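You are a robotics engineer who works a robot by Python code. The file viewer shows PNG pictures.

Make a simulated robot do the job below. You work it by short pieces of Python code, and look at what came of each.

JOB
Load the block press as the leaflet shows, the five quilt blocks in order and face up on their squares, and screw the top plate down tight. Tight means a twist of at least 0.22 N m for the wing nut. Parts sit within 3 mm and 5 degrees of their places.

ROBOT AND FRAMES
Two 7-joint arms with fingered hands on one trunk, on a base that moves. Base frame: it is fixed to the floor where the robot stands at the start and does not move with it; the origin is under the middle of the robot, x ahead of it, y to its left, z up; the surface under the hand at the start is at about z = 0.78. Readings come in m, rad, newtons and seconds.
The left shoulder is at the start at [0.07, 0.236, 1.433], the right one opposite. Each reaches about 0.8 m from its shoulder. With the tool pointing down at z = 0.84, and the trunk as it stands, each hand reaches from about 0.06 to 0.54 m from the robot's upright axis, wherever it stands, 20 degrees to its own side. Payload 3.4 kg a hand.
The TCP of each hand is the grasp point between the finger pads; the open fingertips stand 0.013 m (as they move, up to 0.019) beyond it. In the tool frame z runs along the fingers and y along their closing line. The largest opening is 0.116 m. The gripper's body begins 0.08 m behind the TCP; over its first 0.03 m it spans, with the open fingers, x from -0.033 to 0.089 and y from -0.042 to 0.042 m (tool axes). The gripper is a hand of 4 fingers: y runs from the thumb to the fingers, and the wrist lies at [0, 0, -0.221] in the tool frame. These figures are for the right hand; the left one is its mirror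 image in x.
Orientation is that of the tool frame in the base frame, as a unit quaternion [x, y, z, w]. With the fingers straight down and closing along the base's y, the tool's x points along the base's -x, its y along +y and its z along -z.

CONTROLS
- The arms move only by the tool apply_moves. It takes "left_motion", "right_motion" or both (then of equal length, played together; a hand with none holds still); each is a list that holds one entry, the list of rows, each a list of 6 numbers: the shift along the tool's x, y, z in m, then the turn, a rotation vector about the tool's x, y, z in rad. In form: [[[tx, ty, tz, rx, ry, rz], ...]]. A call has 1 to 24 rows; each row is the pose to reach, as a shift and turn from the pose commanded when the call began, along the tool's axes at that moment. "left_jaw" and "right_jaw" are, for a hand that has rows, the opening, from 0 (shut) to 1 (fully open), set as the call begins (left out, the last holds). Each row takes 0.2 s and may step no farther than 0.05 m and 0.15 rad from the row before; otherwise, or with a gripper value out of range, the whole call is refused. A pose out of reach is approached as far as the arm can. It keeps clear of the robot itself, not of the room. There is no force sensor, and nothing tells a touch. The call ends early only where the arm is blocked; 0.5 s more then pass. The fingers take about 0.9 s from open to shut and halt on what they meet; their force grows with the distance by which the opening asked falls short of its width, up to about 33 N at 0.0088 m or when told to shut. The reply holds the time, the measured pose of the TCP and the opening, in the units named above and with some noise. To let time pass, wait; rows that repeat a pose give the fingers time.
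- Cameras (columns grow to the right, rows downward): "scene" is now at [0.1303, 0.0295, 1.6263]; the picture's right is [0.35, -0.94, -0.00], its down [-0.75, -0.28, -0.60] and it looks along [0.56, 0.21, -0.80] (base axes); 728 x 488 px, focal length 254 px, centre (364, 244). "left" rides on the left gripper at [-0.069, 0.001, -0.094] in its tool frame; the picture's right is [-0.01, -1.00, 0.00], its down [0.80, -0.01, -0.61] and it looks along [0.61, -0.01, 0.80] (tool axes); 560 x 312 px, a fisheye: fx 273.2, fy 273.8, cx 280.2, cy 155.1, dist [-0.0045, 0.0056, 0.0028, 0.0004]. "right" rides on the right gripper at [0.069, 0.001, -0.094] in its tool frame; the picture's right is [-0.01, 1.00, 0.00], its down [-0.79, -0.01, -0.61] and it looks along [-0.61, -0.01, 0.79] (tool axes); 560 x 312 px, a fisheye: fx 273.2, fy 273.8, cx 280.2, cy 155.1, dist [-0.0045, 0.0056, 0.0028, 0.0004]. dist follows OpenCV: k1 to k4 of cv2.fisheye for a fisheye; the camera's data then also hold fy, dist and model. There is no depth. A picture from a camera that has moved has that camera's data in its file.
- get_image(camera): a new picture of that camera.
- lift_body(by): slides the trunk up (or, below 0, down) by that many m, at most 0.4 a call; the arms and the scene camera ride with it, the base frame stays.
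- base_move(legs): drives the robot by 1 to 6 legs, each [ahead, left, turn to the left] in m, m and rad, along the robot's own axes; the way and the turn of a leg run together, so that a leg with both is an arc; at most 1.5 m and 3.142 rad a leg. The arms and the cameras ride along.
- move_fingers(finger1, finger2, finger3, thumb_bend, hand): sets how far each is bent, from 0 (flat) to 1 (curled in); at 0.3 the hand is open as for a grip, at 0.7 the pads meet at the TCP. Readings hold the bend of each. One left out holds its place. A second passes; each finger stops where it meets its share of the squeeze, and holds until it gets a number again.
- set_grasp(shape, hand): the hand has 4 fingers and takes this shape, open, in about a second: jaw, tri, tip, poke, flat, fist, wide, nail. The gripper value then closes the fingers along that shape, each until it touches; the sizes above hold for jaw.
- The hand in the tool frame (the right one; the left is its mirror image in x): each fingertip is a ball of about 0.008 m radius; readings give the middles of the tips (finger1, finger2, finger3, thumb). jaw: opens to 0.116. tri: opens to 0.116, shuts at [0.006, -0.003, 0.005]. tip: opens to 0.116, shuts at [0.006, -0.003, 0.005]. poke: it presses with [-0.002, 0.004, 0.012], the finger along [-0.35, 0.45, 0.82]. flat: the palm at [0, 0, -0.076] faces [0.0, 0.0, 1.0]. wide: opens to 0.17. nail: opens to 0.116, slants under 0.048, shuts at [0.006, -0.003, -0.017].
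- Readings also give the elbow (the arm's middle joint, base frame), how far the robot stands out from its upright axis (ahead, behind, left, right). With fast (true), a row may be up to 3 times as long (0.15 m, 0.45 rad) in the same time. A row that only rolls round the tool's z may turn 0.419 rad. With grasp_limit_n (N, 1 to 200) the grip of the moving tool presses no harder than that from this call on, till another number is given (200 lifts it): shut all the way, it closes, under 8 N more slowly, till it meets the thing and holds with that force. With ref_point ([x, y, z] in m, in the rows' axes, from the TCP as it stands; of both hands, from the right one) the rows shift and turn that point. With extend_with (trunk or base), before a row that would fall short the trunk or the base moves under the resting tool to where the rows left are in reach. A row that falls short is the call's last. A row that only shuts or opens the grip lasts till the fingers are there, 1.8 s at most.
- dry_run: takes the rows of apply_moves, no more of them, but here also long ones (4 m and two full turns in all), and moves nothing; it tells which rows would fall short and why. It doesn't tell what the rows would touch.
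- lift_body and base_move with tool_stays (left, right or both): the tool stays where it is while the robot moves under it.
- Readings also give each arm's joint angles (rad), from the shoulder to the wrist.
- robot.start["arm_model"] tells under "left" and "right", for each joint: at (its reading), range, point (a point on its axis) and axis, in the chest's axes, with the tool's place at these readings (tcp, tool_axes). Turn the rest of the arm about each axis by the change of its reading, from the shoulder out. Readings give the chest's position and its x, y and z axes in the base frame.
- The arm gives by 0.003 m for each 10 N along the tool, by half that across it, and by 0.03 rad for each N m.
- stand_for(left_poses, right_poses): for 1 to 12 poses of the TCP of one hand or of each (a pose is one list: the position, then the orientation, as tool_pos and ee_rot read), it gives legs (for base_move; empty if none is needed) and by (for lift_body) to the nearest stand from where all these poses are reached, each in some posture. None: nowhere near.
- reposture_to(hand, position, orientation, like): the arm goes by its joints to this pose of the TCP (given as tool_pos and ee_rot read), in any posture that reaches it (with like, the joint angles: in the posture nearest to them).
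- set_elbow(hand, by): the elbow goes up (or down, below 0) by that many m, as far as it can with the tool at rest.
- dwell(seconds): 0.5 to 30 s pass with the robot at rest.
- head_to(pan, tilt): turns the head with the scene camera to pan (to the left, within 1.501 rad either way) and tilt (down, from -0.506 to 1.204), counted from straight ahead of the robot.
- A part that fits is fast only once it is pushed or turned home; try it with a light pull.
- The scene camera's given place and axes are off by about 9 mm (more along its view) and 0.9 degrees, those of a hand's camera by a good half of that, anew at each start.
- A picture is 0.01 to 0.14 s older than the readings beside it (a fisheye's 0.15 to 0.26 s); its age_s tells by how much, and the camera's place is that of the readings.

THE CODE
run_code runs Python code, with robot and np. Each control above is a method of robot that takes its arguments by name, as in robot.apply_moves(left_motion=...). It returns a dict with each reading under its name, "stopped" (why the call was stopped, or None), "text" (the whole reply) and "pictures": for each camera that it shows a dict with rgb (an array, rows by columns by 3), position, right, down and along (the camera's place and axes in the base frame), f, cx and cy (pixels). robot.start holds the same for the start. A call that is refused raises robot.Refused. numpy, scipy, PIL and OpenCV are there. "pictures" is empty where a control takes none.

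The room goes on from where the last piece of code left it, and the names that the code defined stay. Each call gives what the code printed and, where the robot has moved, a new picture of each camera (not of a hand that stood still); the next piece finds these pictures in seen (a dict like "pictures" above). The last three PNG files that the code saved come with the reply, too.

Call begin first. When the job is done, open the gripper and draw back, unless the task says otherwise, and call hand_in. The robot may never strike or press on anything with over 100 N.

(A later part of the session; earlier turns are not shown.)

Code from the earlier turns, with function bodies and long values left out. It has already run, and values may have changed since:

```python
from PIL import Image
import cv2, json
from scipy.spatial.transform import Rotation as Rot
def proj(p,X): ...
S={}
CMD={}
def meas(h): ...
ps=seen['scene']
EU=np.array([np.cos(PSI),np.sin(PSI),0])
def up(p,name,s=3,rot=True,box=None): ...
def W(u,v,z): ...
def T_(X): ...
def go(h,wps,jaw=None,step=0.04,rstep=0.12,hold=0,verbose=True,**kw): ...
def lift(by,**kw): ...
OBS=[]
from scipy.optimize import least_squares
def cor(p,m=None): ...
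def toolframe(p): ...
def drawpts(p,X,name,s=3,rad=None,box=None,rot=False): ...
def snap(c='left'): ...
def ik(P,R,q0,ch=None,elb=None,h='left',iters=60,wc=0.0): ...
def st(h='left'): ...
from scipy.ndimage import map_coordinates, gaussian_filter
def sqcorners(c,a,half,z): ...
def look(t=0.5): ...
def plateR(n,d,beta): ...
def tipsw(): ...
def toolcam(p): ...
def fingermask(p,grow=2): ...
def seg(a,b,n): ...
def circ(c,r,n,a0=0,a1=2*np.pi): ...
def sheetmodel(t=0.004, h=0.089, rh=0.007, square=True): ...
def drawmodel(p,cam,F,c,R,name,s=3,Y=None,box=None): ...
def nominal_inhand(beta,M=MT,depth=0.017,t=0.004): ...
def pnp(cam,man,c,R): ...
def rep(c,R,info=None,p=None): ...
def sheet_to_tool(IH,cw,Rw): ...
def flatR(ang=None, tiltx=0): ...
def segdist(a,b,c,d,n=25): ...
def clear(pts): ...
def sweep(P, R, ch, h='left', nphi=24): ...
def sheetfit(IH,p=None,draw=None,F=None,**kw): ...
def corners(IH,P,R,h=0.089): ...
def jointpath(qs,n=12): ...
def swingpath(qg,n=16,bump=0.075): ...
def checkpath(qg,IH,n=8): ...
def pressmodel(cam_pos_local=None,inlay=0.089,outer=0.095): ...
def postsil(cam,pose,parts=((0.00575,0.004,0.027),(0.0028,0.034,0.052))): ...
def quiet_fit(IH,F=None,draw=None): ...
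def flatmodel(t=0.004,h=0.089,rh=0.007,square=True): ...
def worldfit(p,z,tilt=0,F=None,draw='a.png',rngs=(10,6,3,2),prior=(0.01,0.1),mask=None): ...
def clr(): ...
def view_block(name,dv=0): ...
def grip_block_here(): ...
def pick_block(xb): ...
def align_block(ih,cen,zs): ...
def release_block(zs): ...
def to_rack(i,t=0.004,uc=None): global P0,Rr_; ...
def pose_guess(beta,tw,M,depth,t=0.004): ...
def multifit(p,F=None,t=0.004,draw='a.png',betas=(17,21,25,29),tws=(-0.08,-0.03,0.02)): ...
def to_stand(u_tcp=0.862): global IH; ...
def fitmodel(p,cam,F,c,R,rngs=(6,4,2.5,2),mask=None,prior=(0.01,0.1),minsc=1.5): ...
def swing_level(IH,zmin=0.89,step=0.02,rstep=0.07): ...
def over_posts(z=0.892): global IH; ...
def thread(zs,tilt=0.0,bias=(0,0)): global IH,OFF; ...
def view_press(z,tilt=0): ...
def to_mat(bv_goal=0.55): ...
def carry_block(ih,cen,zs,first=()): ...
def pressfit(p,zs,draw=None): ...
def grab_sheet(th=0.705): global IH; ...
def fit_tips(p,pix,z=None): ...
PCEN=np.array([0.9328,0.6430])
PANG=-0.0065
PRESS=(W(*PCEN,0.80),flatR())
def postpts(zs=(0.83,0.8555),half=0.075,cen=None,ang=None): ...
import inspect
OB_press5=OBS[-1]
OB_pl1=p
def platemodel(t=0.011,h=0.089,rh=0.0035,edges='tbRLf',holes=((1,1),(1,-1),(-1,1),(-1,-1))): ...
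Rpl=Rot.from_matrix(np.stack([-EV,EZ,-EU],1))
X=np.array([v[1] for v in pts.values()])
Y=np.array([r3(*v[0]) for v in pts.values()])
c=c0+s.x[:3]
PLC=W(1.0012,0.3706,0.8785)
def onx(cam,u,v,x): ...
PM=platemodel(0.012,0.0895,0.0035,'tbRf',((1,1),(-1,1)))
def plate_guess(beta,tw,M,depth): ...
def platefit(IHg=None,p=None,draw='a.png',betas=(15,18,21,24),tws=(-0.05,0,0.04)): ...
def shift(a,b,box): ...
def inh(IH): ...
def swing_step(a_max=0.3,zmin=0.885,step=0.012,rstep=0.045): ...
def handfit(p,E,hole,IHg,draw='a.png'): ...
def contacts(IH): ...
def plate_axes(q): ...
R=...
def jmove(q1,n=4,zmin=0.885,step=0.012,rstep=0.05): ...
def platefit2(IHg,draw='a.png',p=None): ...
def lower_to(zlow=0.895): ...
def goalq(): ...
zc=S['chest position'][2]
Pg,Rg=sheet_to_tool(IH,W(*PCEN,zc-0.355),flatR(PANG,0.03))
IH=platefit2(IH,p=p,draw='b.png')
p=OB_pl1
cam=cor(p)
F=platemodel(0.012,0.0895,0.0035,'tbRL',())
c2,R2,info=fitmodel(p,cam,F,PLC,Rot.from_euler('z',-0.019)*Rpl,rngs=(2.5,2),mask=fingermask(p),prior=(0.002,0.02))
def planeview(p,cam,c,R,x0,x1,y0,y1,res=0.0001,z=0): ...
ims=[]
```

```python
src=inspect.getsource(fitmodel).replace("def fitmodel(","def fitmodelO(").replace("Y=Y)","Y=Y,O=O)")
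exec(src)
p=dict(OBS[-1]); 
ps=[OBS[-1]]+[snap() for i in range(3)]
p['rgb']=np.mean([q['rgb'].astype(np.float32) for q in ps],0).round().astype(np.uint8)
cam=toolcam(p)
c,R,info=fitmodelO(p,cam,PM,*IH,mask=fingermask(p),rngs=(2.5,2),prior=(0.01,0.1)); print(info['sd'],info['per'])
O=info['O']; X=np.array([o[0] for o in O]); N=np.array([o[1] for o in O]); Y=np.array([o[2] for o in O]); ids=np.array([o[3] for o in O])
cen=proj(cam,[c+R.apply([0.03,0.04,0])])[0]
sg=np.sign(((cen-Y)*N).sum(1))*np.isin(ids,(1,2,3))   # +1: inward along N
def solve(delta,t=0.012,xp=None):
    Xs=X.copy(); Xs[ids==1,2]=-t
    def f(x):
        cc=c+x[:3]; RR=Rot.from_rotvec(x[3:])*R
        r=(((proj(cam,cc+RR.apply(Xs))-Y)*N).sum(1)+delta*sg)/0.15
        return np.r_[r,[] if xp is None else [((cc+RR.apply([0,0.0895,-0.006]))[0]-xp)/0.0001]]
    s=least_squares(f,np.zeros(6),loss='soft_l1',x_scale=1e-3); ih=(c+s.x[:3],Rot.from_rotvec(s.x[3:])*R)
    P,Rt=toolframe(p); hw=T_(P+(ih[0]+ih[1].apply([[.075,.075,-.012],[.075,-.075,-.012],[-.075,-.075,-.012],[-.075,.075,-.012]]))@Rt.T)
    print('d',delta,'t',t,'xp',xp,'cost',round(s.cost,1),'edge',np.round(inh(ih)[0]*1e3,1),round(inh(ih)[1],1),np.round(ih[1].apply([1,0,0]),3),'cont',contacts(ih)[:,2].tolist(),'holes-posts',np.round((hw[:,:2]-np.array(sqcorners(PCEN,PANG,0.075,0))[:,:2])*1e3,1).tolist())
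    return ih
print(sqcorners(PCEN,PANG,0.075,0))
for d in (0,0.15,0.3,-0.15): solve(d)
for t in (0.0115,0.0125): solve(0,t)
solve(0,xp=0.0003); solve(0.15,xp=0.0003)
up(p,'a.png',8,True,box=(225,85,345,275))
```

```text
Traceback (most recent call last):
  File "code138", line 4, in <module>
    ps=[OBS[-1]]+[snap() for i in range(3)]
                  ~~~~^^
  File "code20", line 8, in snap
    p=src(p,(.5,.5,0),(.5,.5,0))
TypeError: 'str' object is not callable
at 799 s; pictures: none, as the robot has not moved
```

```python
import linecache
L=linecache.cache['code19'][2]; j=6
while L[j].startswith(' '): j+=1
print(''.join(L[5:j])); exec(''.join(L[5:j]))
p=dict(OBS[-1]); 
ps=[OBS[-1]]+[snap() for i in range(3)]
p['rgb']=np.mean([q['rgb'].astype(np.float32) for q in ps],0).round().astype(np.uint8)
cam=toolcam(p)
c,R,info=fitmodelO(p,cam,PM,*IH,mask=fingermask(p),rngs=(2.5,2),prior=(0.01,0.1)); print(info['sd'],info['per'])
O=info['O']; X=np.array([o[0] for o in O]); N=np.array([o[1] for o in O]); Y=np.array([o[2] for o in O]); ids=np.array([o[3] for o in O])
cen=proj(cam,[c+R.apply([0.03,0.04,0])])[0]
sg=np.sign(((cen-Y)*N).sum(1))*np.isin(ids,(1,2,3))   # +1: inward along N
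def solve_(delta,t=0.012,xp=None):
    Xs=X.copy(); Xs[ids==1,2]=-t
    def f(x):
        cc=c+x[:3]; RR=Rot.from_rotvec(x[3:])*R
        r=(((proj(cam,cc+RR.apply(Xs))-Y)*N).sum(1)+delta*sg)/0.15
        return np.r_[r,[] if xp is None else [((cc+RR.apply([0,0.0895,-0.006]))[0]-xp)/0.0001]]
    s=least_squares(f,np.zeros(6),loss='soft_l1',x_scale=1e-3); ih=(c+s.x[:3],Rot.from_rotvec(s.x[3:])*R)
    P,Rt=toolframe(p); hw=T_(P+(ih[0]+ih[1].apply([[.075,.075,-.012],[.075,-.075,-.012],[-.075,-.075,-.012],[-.075,.075,-.012]]))@Rt.T)
    print('d',delta,'t',t,'xp',xp,'cost',round(s.cost,1),'edge',np.round(inh(ih)[0]*1e3,1),round(inh(ih)[1],1),np.round(ih[1].apply([1,0,0]),3),'cont',contacts(ih)[:,2].tolist(),'holes-posts',np.round((hw[:,:2]-np.array(sqcorners(PCEN,PANG,0.075,0))[:,:2])*1e3,1).tolist())
    return ih
print(sqcorners(PCEN,PANG,0.075,0))
for d in (0,0.15,0.3,-0.15): solve_(d)
for t in (0.0115,0.0125): solve_(0,t)
solve_(0,xp=0.0003); solve_(0.15,xp=0.0003)
up(p,'a.png',8,True,box=(225,85,345,275))
```

```text
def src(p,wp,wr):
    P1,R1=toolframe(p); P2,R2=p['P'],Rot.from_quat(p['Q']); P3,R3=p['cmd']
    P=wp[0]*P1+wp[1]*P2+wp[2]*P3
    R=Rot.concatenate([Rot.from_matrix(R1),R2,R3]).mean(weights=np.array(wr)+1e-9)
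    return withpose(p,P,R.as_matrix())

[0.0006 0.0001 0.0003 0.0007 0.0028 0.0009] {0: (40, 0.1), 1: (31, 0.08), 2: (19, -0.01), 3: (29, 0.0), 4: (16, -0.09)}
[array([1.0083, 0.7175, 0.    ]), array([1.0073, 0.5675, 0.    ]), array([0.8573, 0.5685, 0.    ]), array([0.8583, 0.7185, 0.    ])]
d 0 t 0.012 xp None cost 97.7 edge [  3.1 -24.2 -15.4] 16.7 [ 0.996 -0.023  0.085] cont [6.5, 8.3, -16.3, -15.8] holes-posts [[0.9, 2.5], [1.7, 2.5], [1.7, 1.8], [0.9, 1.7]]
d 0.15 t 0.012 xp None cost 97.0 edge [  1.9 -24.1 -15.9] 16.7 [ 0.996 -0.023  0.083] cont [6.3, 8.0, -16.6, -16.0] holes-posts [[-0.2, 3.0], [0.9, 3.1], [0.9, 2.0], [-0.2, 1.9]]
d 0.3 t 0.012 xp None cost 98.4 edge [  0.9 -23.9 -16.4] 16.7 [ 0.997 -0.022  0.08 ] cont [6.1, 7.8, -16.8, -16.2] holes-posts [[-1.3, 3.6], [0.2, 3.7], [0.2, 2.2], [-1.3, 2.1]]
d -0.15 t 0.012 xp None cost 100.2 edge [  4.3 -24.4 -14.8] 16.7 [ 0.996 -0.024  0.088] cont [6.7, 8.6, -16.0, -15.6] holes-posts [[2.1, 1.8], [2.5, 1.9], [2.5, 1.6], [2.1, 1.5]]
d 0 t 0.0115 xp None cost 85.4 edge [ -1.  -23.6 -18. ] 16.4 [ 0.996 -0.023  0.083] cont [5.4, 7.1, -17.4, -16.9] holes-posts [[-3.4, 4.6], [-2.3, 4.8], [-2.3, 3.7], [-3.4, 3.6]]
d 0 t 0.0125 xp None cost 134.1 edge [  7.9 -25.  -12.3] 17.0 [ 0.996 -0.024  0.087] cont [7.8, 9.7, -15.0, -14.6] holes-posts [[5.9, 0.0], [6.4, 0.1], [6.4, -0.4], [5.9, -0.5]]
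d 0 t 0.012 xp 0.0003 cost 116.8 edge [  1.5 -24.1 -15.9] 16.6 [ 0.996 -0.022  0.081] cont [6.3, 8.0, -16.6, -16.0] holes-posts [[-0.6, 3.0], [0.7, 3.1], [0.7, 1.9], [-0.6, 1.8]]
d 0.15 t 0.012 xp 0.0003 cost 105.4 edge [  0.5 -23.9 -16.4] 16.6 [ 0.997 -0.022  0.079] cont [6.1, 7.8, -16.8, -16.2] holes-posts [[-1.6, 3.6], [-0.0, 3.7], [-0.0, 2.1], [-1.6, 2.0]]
at 799 s; pictures: a.png
```

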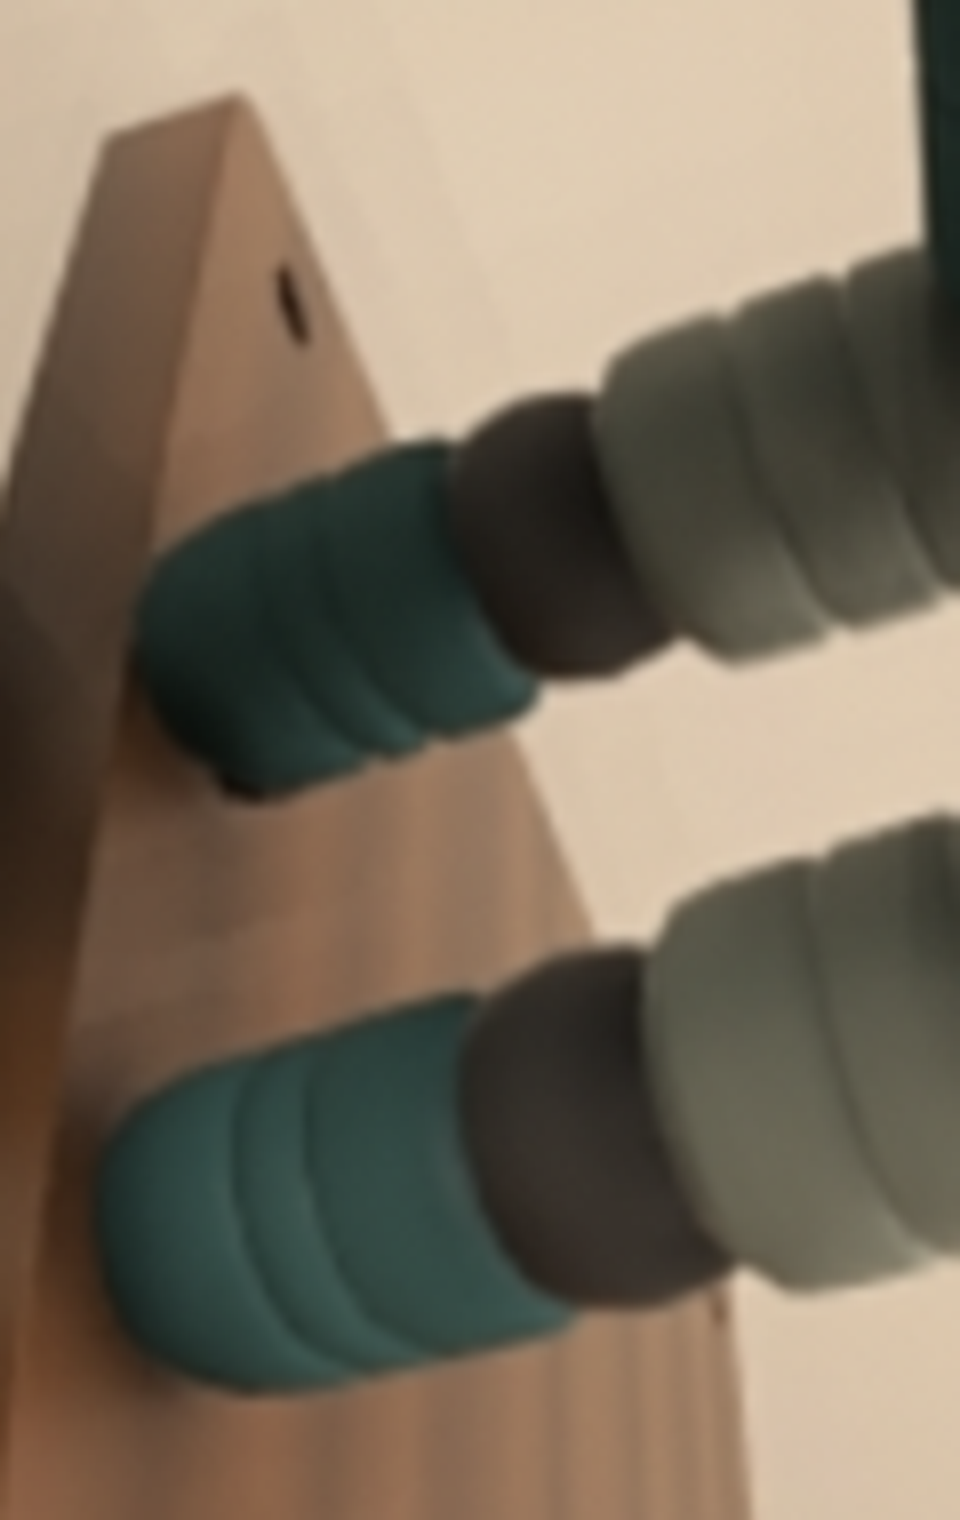

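```python
IHp=solve_(0.15,t=0.01185)
IHfit=(c,R)
# correction that takes a plain fit to the de-biased one (plate frame)
DBc=R.inv().apply(IHp[0]-c); DBR=R.inv()*IHp[1]
def debias(ih): return ih[0]+ih[1].apply(DBc),ih[1]*DBR
def pinkmodel():
    F=[]; s=0.057; g=0.019
    for a in (-g,g):
        for k in (-1,0,1):
            F.append(('edge',)+seg((a,k*0.038-0.016,0),(a,k*0.038+0.016,0),10)); F.append(('edge',)+seg((k*0.038-0.016,a,0),(k*0.038+0.016,a,0),10))
    for i in (1,-1):
        for j in (1,-1): F.append(('edge',)+seg((i*(s-0.002),j*(s-0.017),0),(i*(s-0.017),j*(s-0.002),0),8))
    return F
PK=pinkmodel()
q=OB_press5; 
cb,Rb,inf=fitmodel(q,cor(q),PK,W(0.9315,0.6433,0.8305),flatR(-0.0075),rngs=(3,2,2),prior=(0.002,0.003)); print(T_(cb),T_((Rb*flatR().inv()).as_rotvec()),inf['med'],{k:v[1] for k,v in inf['per'].items()})
xt=fit_tips(q,[(577,299),(1086,299),(445,817),(1211,819)])
# posts by silhouettes in the block's frame of that picture
F=postsil(cor(q),PRESS,parts=((0.0028,0.034,0.052),)); cp,Rp,inf2=fitmodel(q,cor(q),F,PRESS[0],PRESS[1],rngs=(3,2,2),prior=(0.002,0.003)); print(T_(cp),T_((Rp*flatR().inv()).as_rotvec()),inf2['med'],inf2['per'])
drawmodel(q,cor(q),PK,cb,Rb,'a.png',s=5,Y=inf['Y'],box=(140,15,430,225))
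```

```text
d 0.15 t 0.01185 xp None cost 90.8 edge [  0.7 -23.9 -16.7] 16.6 [ 0.996 -0.023  0.082] cont [6.0, 7.7, -16.9, -16.3] holes-posts [[-1.5, 3.7], [-0.3, 3.8], [-0.3, 2.6], [-1.5, 2.5]]
[0.9322 0.6431 0.8299] [-0.0004  0.0027 -0.0007] 0.29 {0: 0.94, 1: -0.39, 2: -0.28, 3: 0.15, 4: 1.01, 5: -0.7, 6: -0.37, 7: 0.5, 8: 0.37, 9: -0.21, 10: -0.14, 11: 0.39, 12: 0.1, 13: -0.12, 14: -0.05, 15: 0.09}
[ 0.9326  0.6435 -0.0052  0.8554] [-0.   0.2  0.2  0.5 -0.3 -0.   0.2 -0.4  0. ]
[0.9315 0.6425 0.8   ] [0.0013 0.0014 0.0026] 0.31 {0: (8, -0.07), 1: (8, 0.27), 2: (3, 0.42), 3: (8, -0.12), 4: (6, -1.1), 5: (8, -0.1), 6: (8, 0.68), 7: (8, -0.81)}
at 799 s; pictures: a.png
```

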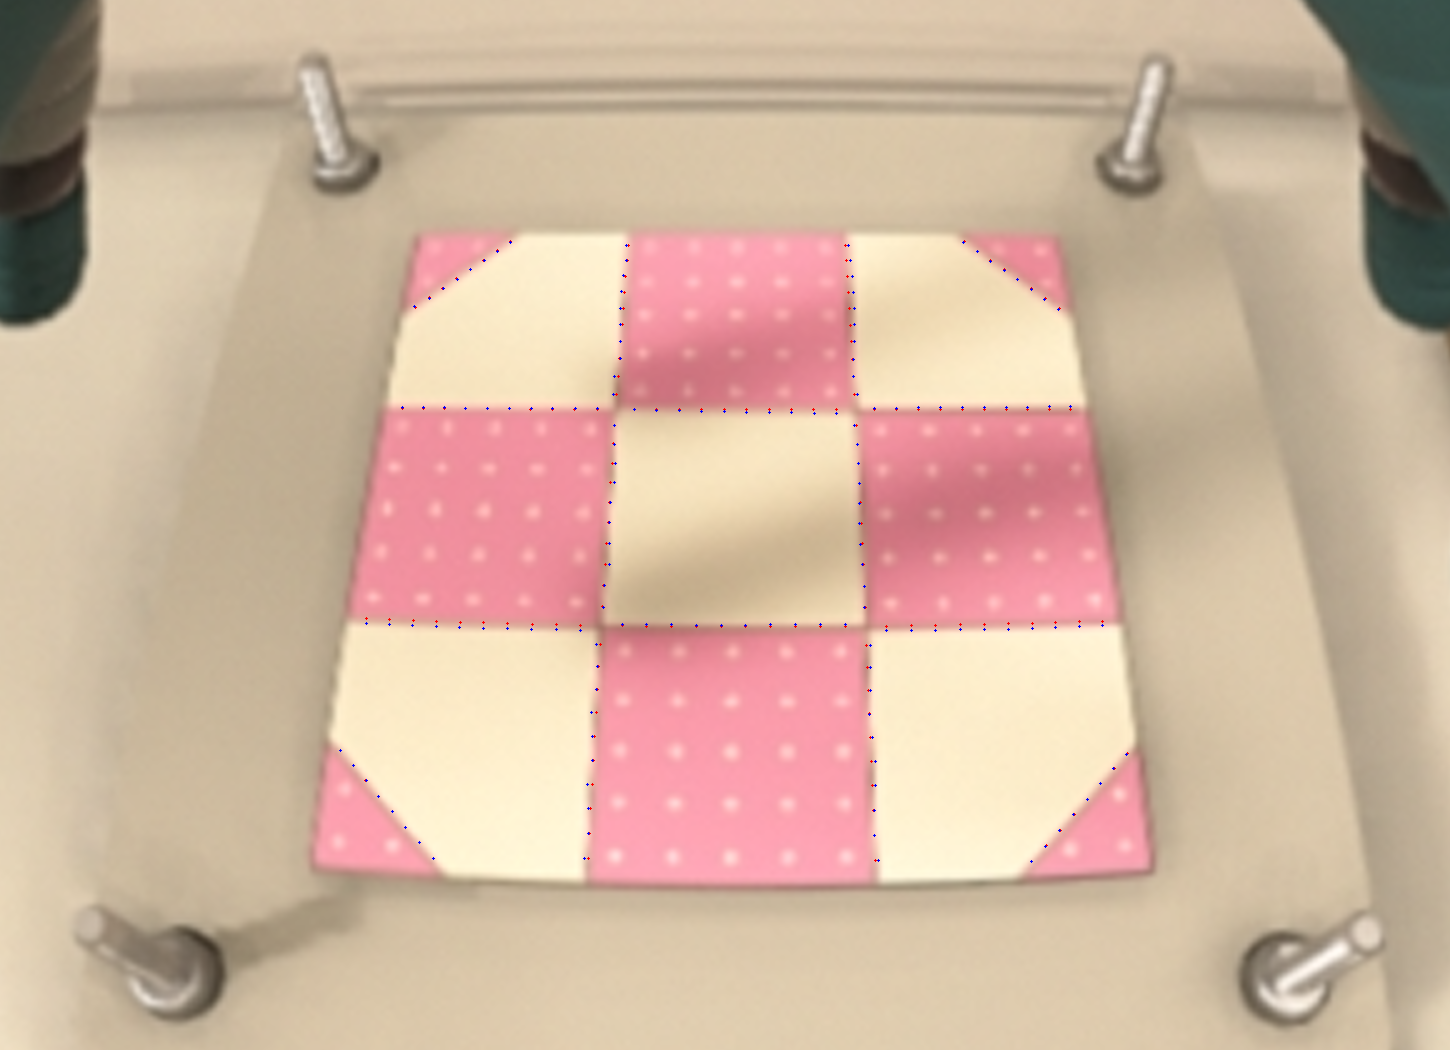

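```python
HOL=np.array([[.075,.075,-.012],[.075,-.075,-.012],[-.075,-.075,-.012],[-.075,.075,-.012]])
def avgpic(n=3):
    ps=[look()]+[snap() for i in range(n-1)]; p=dict(ps[0])
    p['rgb']=np.mean([q['rgb'].astype(np.float32) for q in ps],0).round().astype(np.uint8); return p
def platemask(p,ih):
    cam=toolcam(p); m=np.zeros((312,560),np.uint8); h=0.0905; pts=[]
    for z in (0,-0.013):
        for a,b in (((-h,h),(h,h)),((h,h),(h,-h)),((h,-h),(-h,-h)),((-h,-h),(-h,h))): pts.append(np.linspace([*a,z],[*b,z],30))
    px=proj(cam,ih[0]+ih[1].apply(np.vstack(pts))); cv2.fillConvexPoly(m,cv2.convexHull(px.round().astype(np.int32)),1); return cv2.dilate(m,np.ones((5,5),np.uint8))
def measure_plate(p=None,pink=True,draw='a.png'):
    global IH,IHd
    p=p or avgpic(); cam=toolcam(p); mk=fingermask(p)
    c,R,info=fitmodel(p,cam,PM,*IH,mask=mk,rngs=(4,2.5,2),prior=(0.003,0.05)); IH=(c,R); IHd=debias(IH)
    P,Rt=toolframe(p); hw=T_(P+(IHd[0]+IHd[1].apply(HOL))@Rt.T)
    posts=np.array(sqcorners(PCEN,PANG,0.075,0))[:,:2]
    print('edge',np.round(inh(IHd)[0]*1e3,1),'beta',round(inh(IHd)[1],2),np.round(IHd[1].apply([1,0,0]),3),info['med'],'hole z',np.round(hw[:,2],4))
    d=hw[:,:2]-posts; out=[d]
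    def summ(d): return 'mean',np.round(d.mean(0)*1e3,1),'yaw mrad',round(((d[1,0]+d[2,0]-d[0,0]-d[3,0])+(d[0,1]+d[1,1]-d[2,1]-d[3,1]))/0.6*1e3,1)
    print(' by readings',*summ(d))
    if pink:
        cb,Rb,inf=fitmodel(p,cor(p),PK,W(0.9322,0.6431,0.8299),flatR(PANG-0.0007),rngs=(4,2.5,2),prior=(0.0015,0.003),mask=mk|platemask(p,IH))
        ps=T_(cb+Rb.apply(np.array(sqcorners((0.0004,0.0004),0.002,0.075,0.0255))))
        d2=hw[:,:2]-ps[:,:2]; print(' by pink    ',*summ(d2),'pink seen',T_(cb),np.round(T_((Rb*flatR(PANG-0.0007).inv()).as_rotvec())*1e3,1),inf['n'],inf['med']); out.append(d2)
        if draw: drawmodel(p,cor(p),PK,cb,Rb,draw,Y=inf['Y'])
    return out
def correct(d,k=1.0):
    m=d.mean(0); yaw=((d[1,0]+d[2,0]-d[0,0]-d[3,0])+(d[0,1]+d[1,1]-d[2,1]-d[3,1]))/0.6
    Pc,Rc=CMD['left']; cw=Pc+Rc.apply(IHd[0]); Q=Rot.from_euler('z',-k*yaw)
    go('left',[(cw+Q.apply(Pc-cw)-k*W(m[0],m[1],0),Q*Rc)],step=0.003,rstep=0.01,hold=1,verbose=False)
IH=IHfit
o=measure_plate(p)
correct((o[0]+o[1])/2)
o=measure_plate()
```

```text
edge [  0.9 -23.9 -16.7] beta 16.6 [ 0.996 -0.023  0.082] 0.11 hole z [0.9352 0.9297 0.929  0.9346]
 by readings mean [-0.8  3.1] yaw mrad 7.7
 by pink     mean [-1.1  1.9] yaw mrad 13.8 pink seen [0.9327 0.6437 0.8298] [-1.3 -0.7 -7.4] 99 0.3
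edge [  0.5 -23.8 -16.9] beta 16.55 [ 0.996 -0.023  0.083] 0.11 hole z [0.9363 0.9309 0.9308 0.9362]
 by readings mean [-0.8  0.4] yaw mrad -6.3
 by pink     mean [-0.7 -0.8] yaw mrad -4.7 pink seen [0.9323 0.6437 0.8301] [-1.6 -2.  -2.9] 102 0.31
at 801 s; pictures: scene, a.png
```

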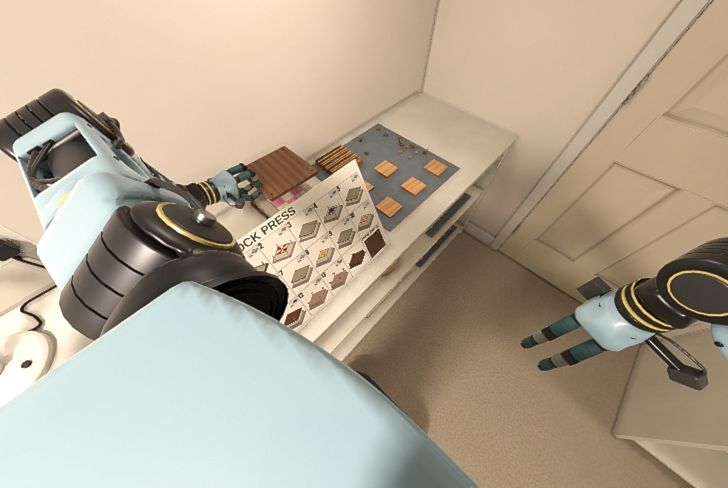

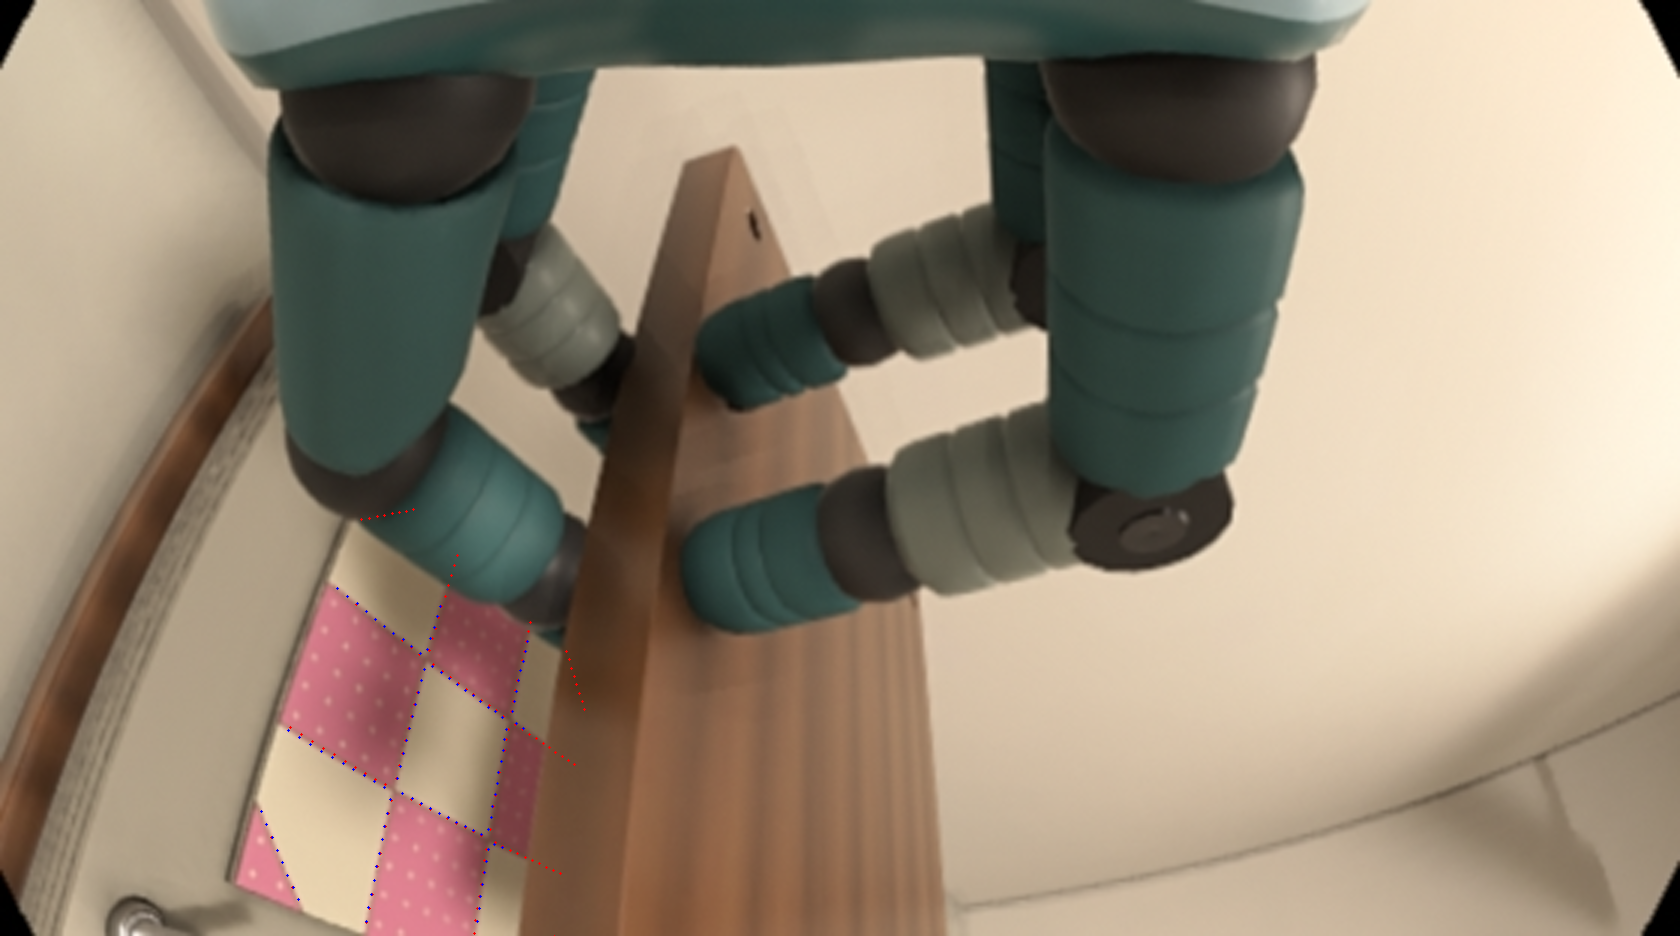

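```python
correct((o[0]+o[1])/2,0.7)
o=measure_plate()
print(S['chest position'])
lift(-0.032); o=measure_plate()
lift(-0.032); o=measure_plate(pink=False)
p=OBS[-1]; print('leaflet',clr())
def drawaxis(p,name,box=(290,200,400,280),s=12):
    P,Rt=toolframe(p); X=[]
    a=sqcorners(PCEN,PANG,0.075,0)[0]
    for z in np.arange(0.83,0.895,0.0025): X.append(W(a[0],a[1],z))
    drawpts(p,np.array(X),name,s=s,rad=2,box=box,rot=True)
drawaxis(p,'b.png')
```

```text
edge [  0.5 -23.8 -16.9] beta 16.55 [ 0.996 -0.023  0.084] 0.1 hole z [0.9364 0.9309 0.9307 0.9362]
 by readings mean [-0.7  0.5] yaw mrad -6.0
 by pink     mean [-0.7 -0.8] yaw mrad -4.4 pink seen [0.9324 0.6438 0.8301] [-1.8 -2.  -2.9] 102 0.31
[0.3467, 1.0065, 1.301]
chest [0.2576 1.0328 1.2678]
edge [  0.6 -23.9 -16.7] beta 16.55 [ 0.996 -0.024  0.081] 0.12 hole z [0.9027 0.8971 0.8971 0.9027]
 by readings mean [-0.8  0.7] yaw mrad -5.4
 by pink     mean [-0.3  1.2] yaw mrad -12.9 pink seen [0.9325 0.6422 0.8274] [  3.  -21.2   6.2] 47 0.19
chest [0.2575 1.0328 1.2395]
edge [  0.6 -23.9 -16.8] beta 16.51 [ 0.996 -0.025  0.082] 0.1 hole z [0.8715 0.8661 0.8659 0.8713]
 by readings mean [-0.4 -0.4] yaw mrad -5.3
leaflet 0.147
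at 805 s; pictures: scene, right, left, a.png, b.png
```

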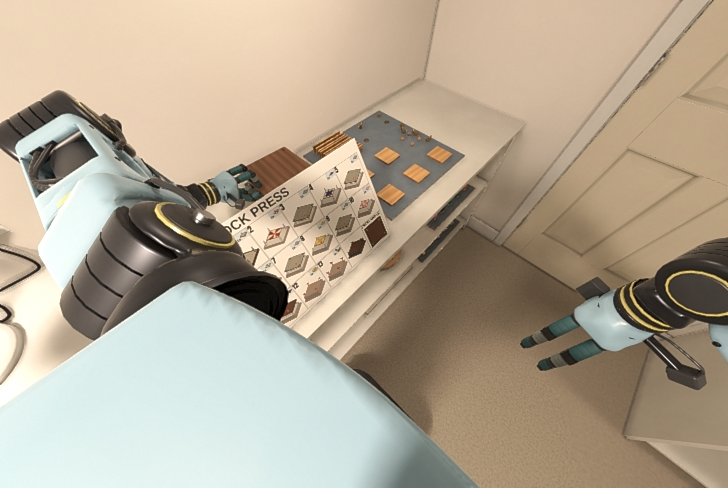

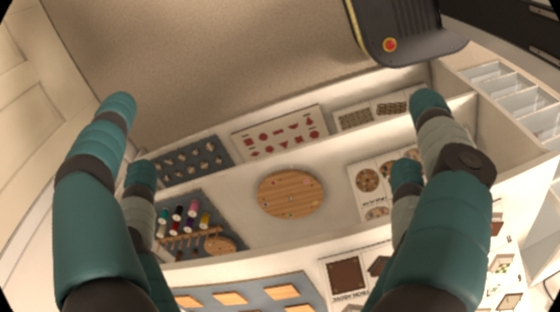

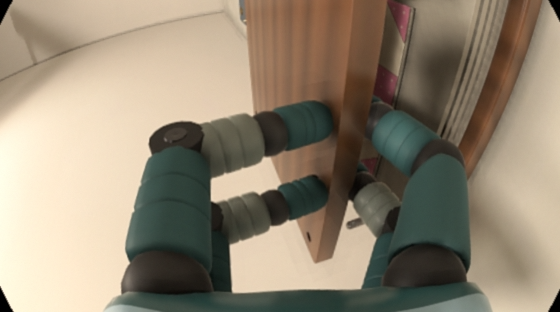

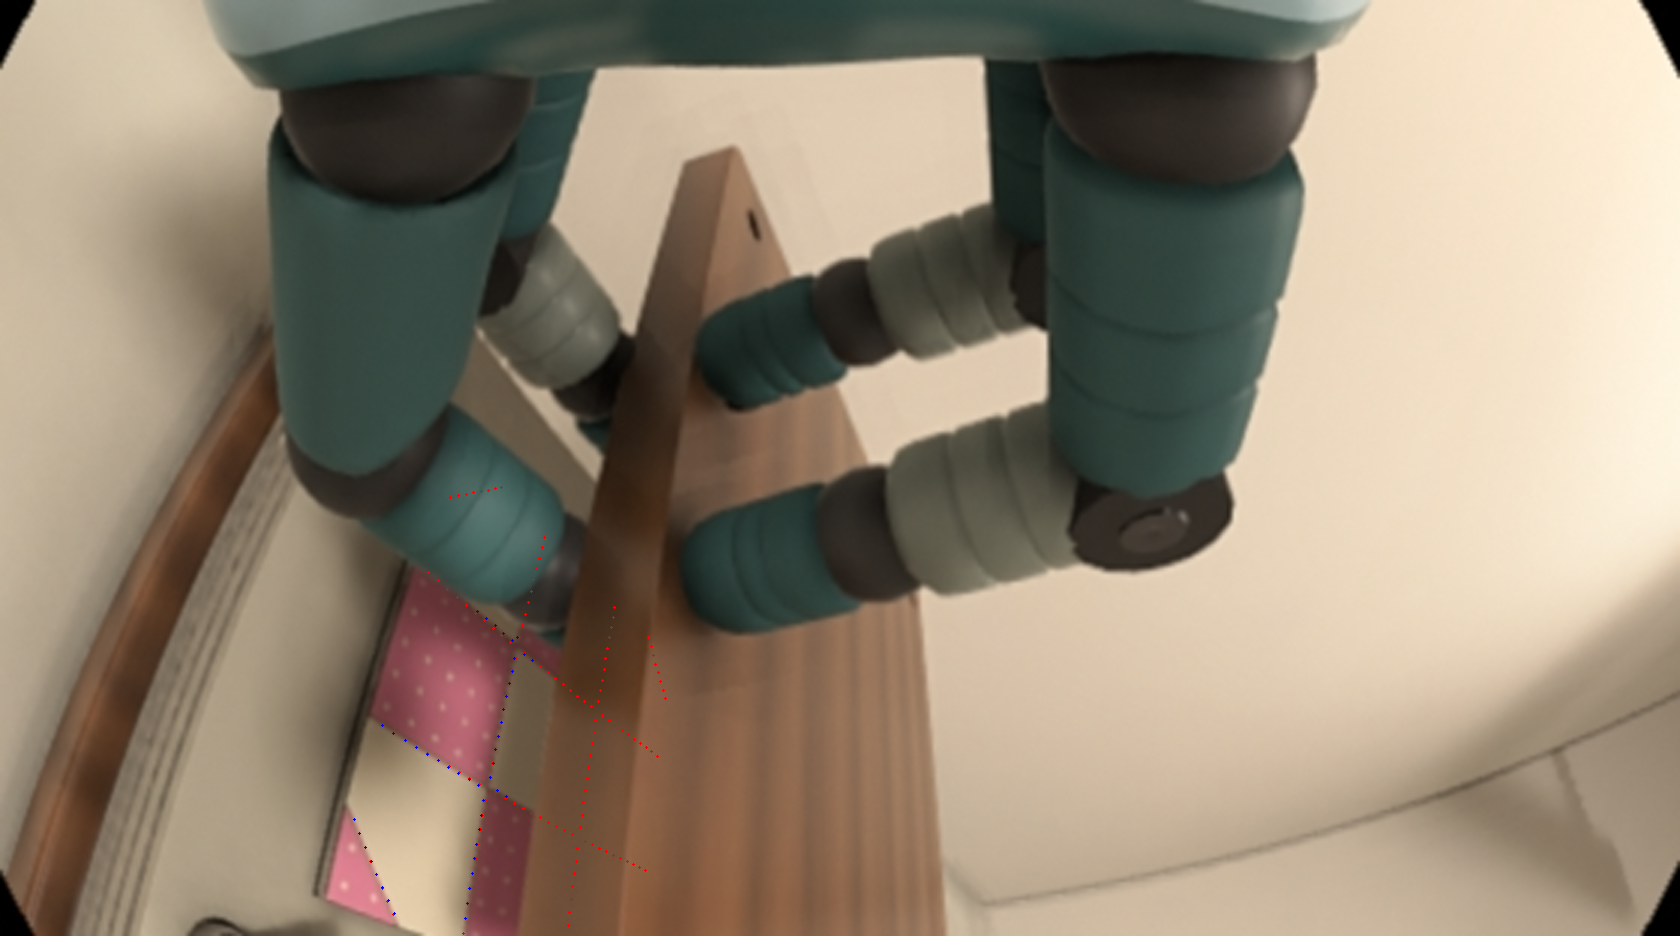

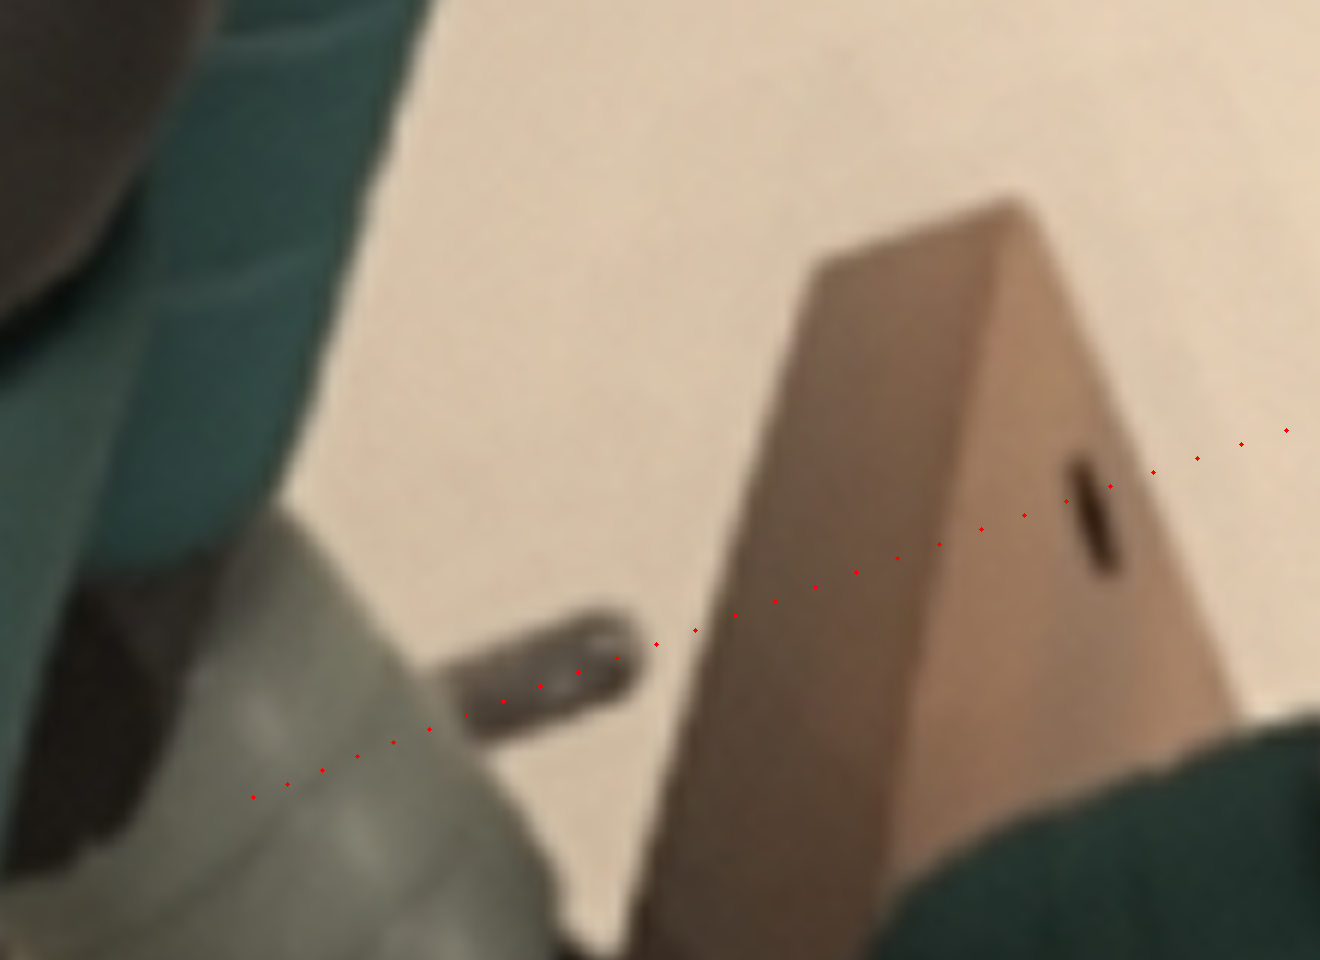

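```python
def post_vs_hole(p):
    cam=cor(p); a=sqcorners(PCEN,PANG,0.075,0)[0]; P,Rt=toolframe(p)
    o=T_(cam['position']); d=np.r_[a[:2]-o[:2],0]; d/=np.linalg.norm(d); e=np.array([-d[1],d[0],0])
    im=cv2.GaussianBlur(p['rgb'].astype(np.float32).mean(2),(0,0),0.5); mk=fingermask(p,1)|platemask(p,IH); ss=np.arange(-0.0065,0.00651,0.0001); res=[]
    for z in np.arange(0.836,0.8535,0.001):
        px=proj(cam,[W(*(np.r_[a[:2],z]+s*e)) for s in ss]).astype(np.float32)
        if mk[px[15:-15,1].round().astype(int),px[15:-15,0].round().astype(int)].any(): continue
        g=cv2.remap(im,px[None,:,0],px[None,:,1],cv2.INTER_CUBIC)[0]; dg=np.gradient(gaussian_filter(g,2))
        i=10+np.argmin(dg[10:55]); j=75+np.argmax(dg[75:120]); res.append(((ss[i]+ss[j])/2,ss[j]-ss[i]))
    if not res: print('post hidden'); return None
    res=np.array(res); hb=T_(P+Rt@(IHd[0]+IHd[1].apply(HOL[0])))
    off=(hb-np.r_[a[:2],hb[2]])@e-np.median(res[:,0])
    print('post seen',round(np.median(res[:,0])*1e3,2),'dia',round(np.median(res[:,1])*1e3,2),len(res),'hole-post across',round(off*1e3,2),'dir',np.round(e[:2],2)); return off
def nudge(du=0,dv=0,dz=0,yaw=0,tilt=0,step=0.002):
    Pc,Rc=CMD['left']; cw=Pc+Rc.apply(IHd[0]); Q=Rot.from_euler('z',yaw)*Rot.from_rotvec(EU*tilt)
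    go('left',[(cw+Q.apply(Pc-cw)+W(du,dv,dz),Q*Rc)],step=step,rstep=0.01,hold=1,verbose=False)
post_vs_hole(OBS[-1])
nudge(0.0004,0.0009,-0.004,0.004)
p=avgpic(); o=measure_plate(p,pink=False); post_vs_hole(p); drawaxis(p,'b.png')
```

```text
post seen 0.43 dia 5.45 16 hole-post across -1.18 dir [0.47 0.88]
edge [  0.7 -23.9 -16.8] beta 16.51 [ 0.996 -0.025  0.082] 0.1 hole z [0.8676 0.8612 0.8616 0.868 ]
 by readings mean [-0.2  0.7] yaw mrad 3.2
post seen -0.05 dia 9.0 5 hole-post across 0.63 dir [0.47 0.88]
at 806 s; pictures: scene, left, b.png
```

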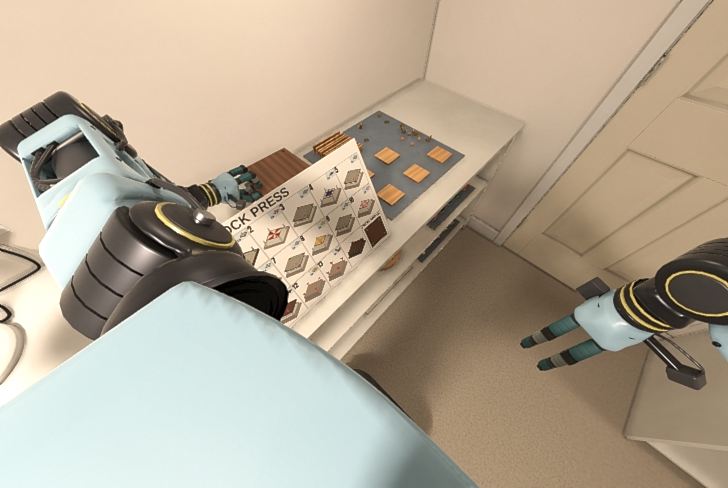

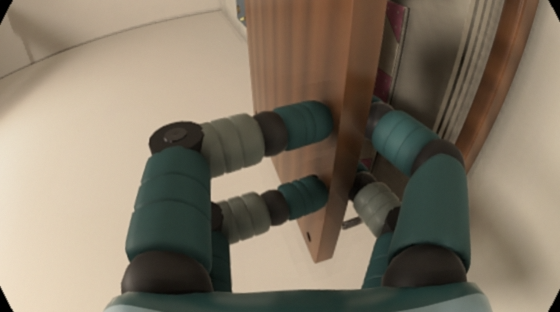

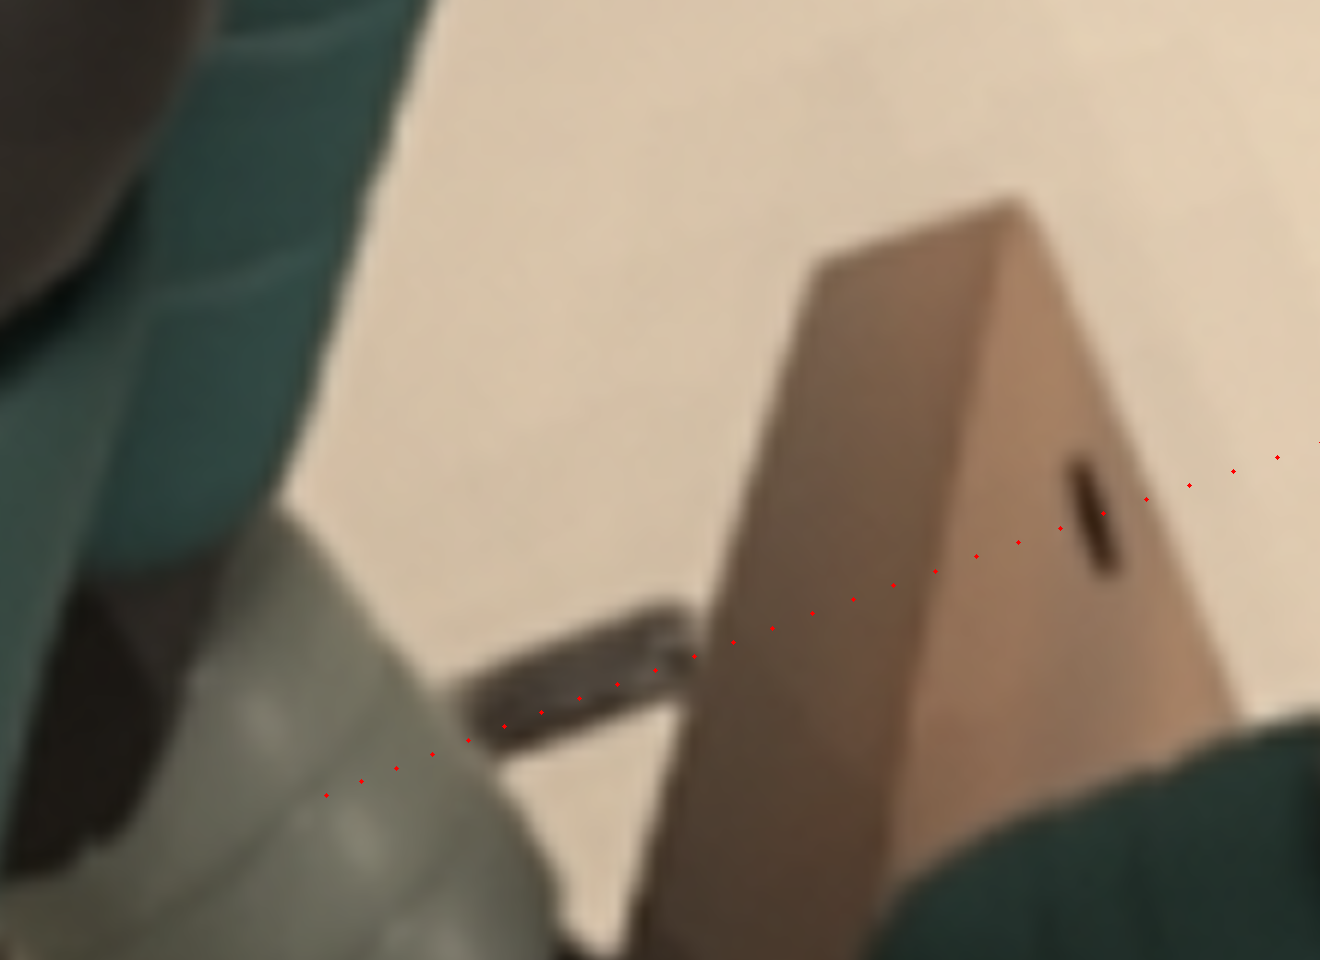

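```python
B1=inh(IHd)[1]; R1=IH[1]
for k in range(3):
    lift(-0.003); p=avgpic(2); o=measure_plate(p,pink=False)
    dR=(R1.inv()*IH[1]).as_rotvec()*1e3; print('   turned in hand mrad (plate axes)',np.round(dR,1),S['left_bend'])
    if abs(dR[0])>7 or abs(dR[1])>12: print('contact'); break
drawaxis(p,'b.png')
```

```text
chest [0.2566 1.0316 1.2372]
edge [  0.4 -23.8 -17.1] beta 16.46 [ 0.996 -0.025  0.083] 0.1 hole z [0.8646 0.8579 0.8584 0.865 ]
 by readings mean [-0.8  1.1] yaw mrad 1.9
   turned in hand mrad (plate axes) [ 0.9  0.3 -0.7] [0.82, 0.84, 0.55, 0.57]
chest [0.2577 1.0321 1.2317]
edge [  0.2 -23.8 -17.1] beta 16.48 [ 0.996 -0.025  0.082] 0.11 hole z [0.8612 0.8545 0.8546 0.8613]
 by readings mean [-0.5  1.8] yaw mrad 1.4
   turned in hand mrad (plate axes) [ 0.4 -0.5 -0.1] [0.82, 0.84, 0.55, 0.57]
chest [0.2569 1.0324 1.2289]
edge [  0.2 -23.7 -17.7] beta 16.5 [ 0.996 -0.025  0.09 ] 0.1 hole z [0.8585 0.8518 0.8523 0.8589]
 by readings mean [-0.9  1.9] yaw mrad -5.4
   turned in hand mrad (plate axes) [-0.1  1.7 -7.4] [0.82, 0.84, 0.55, 0.57]
at 810 s; pictures: scene, right, left, b.png
```

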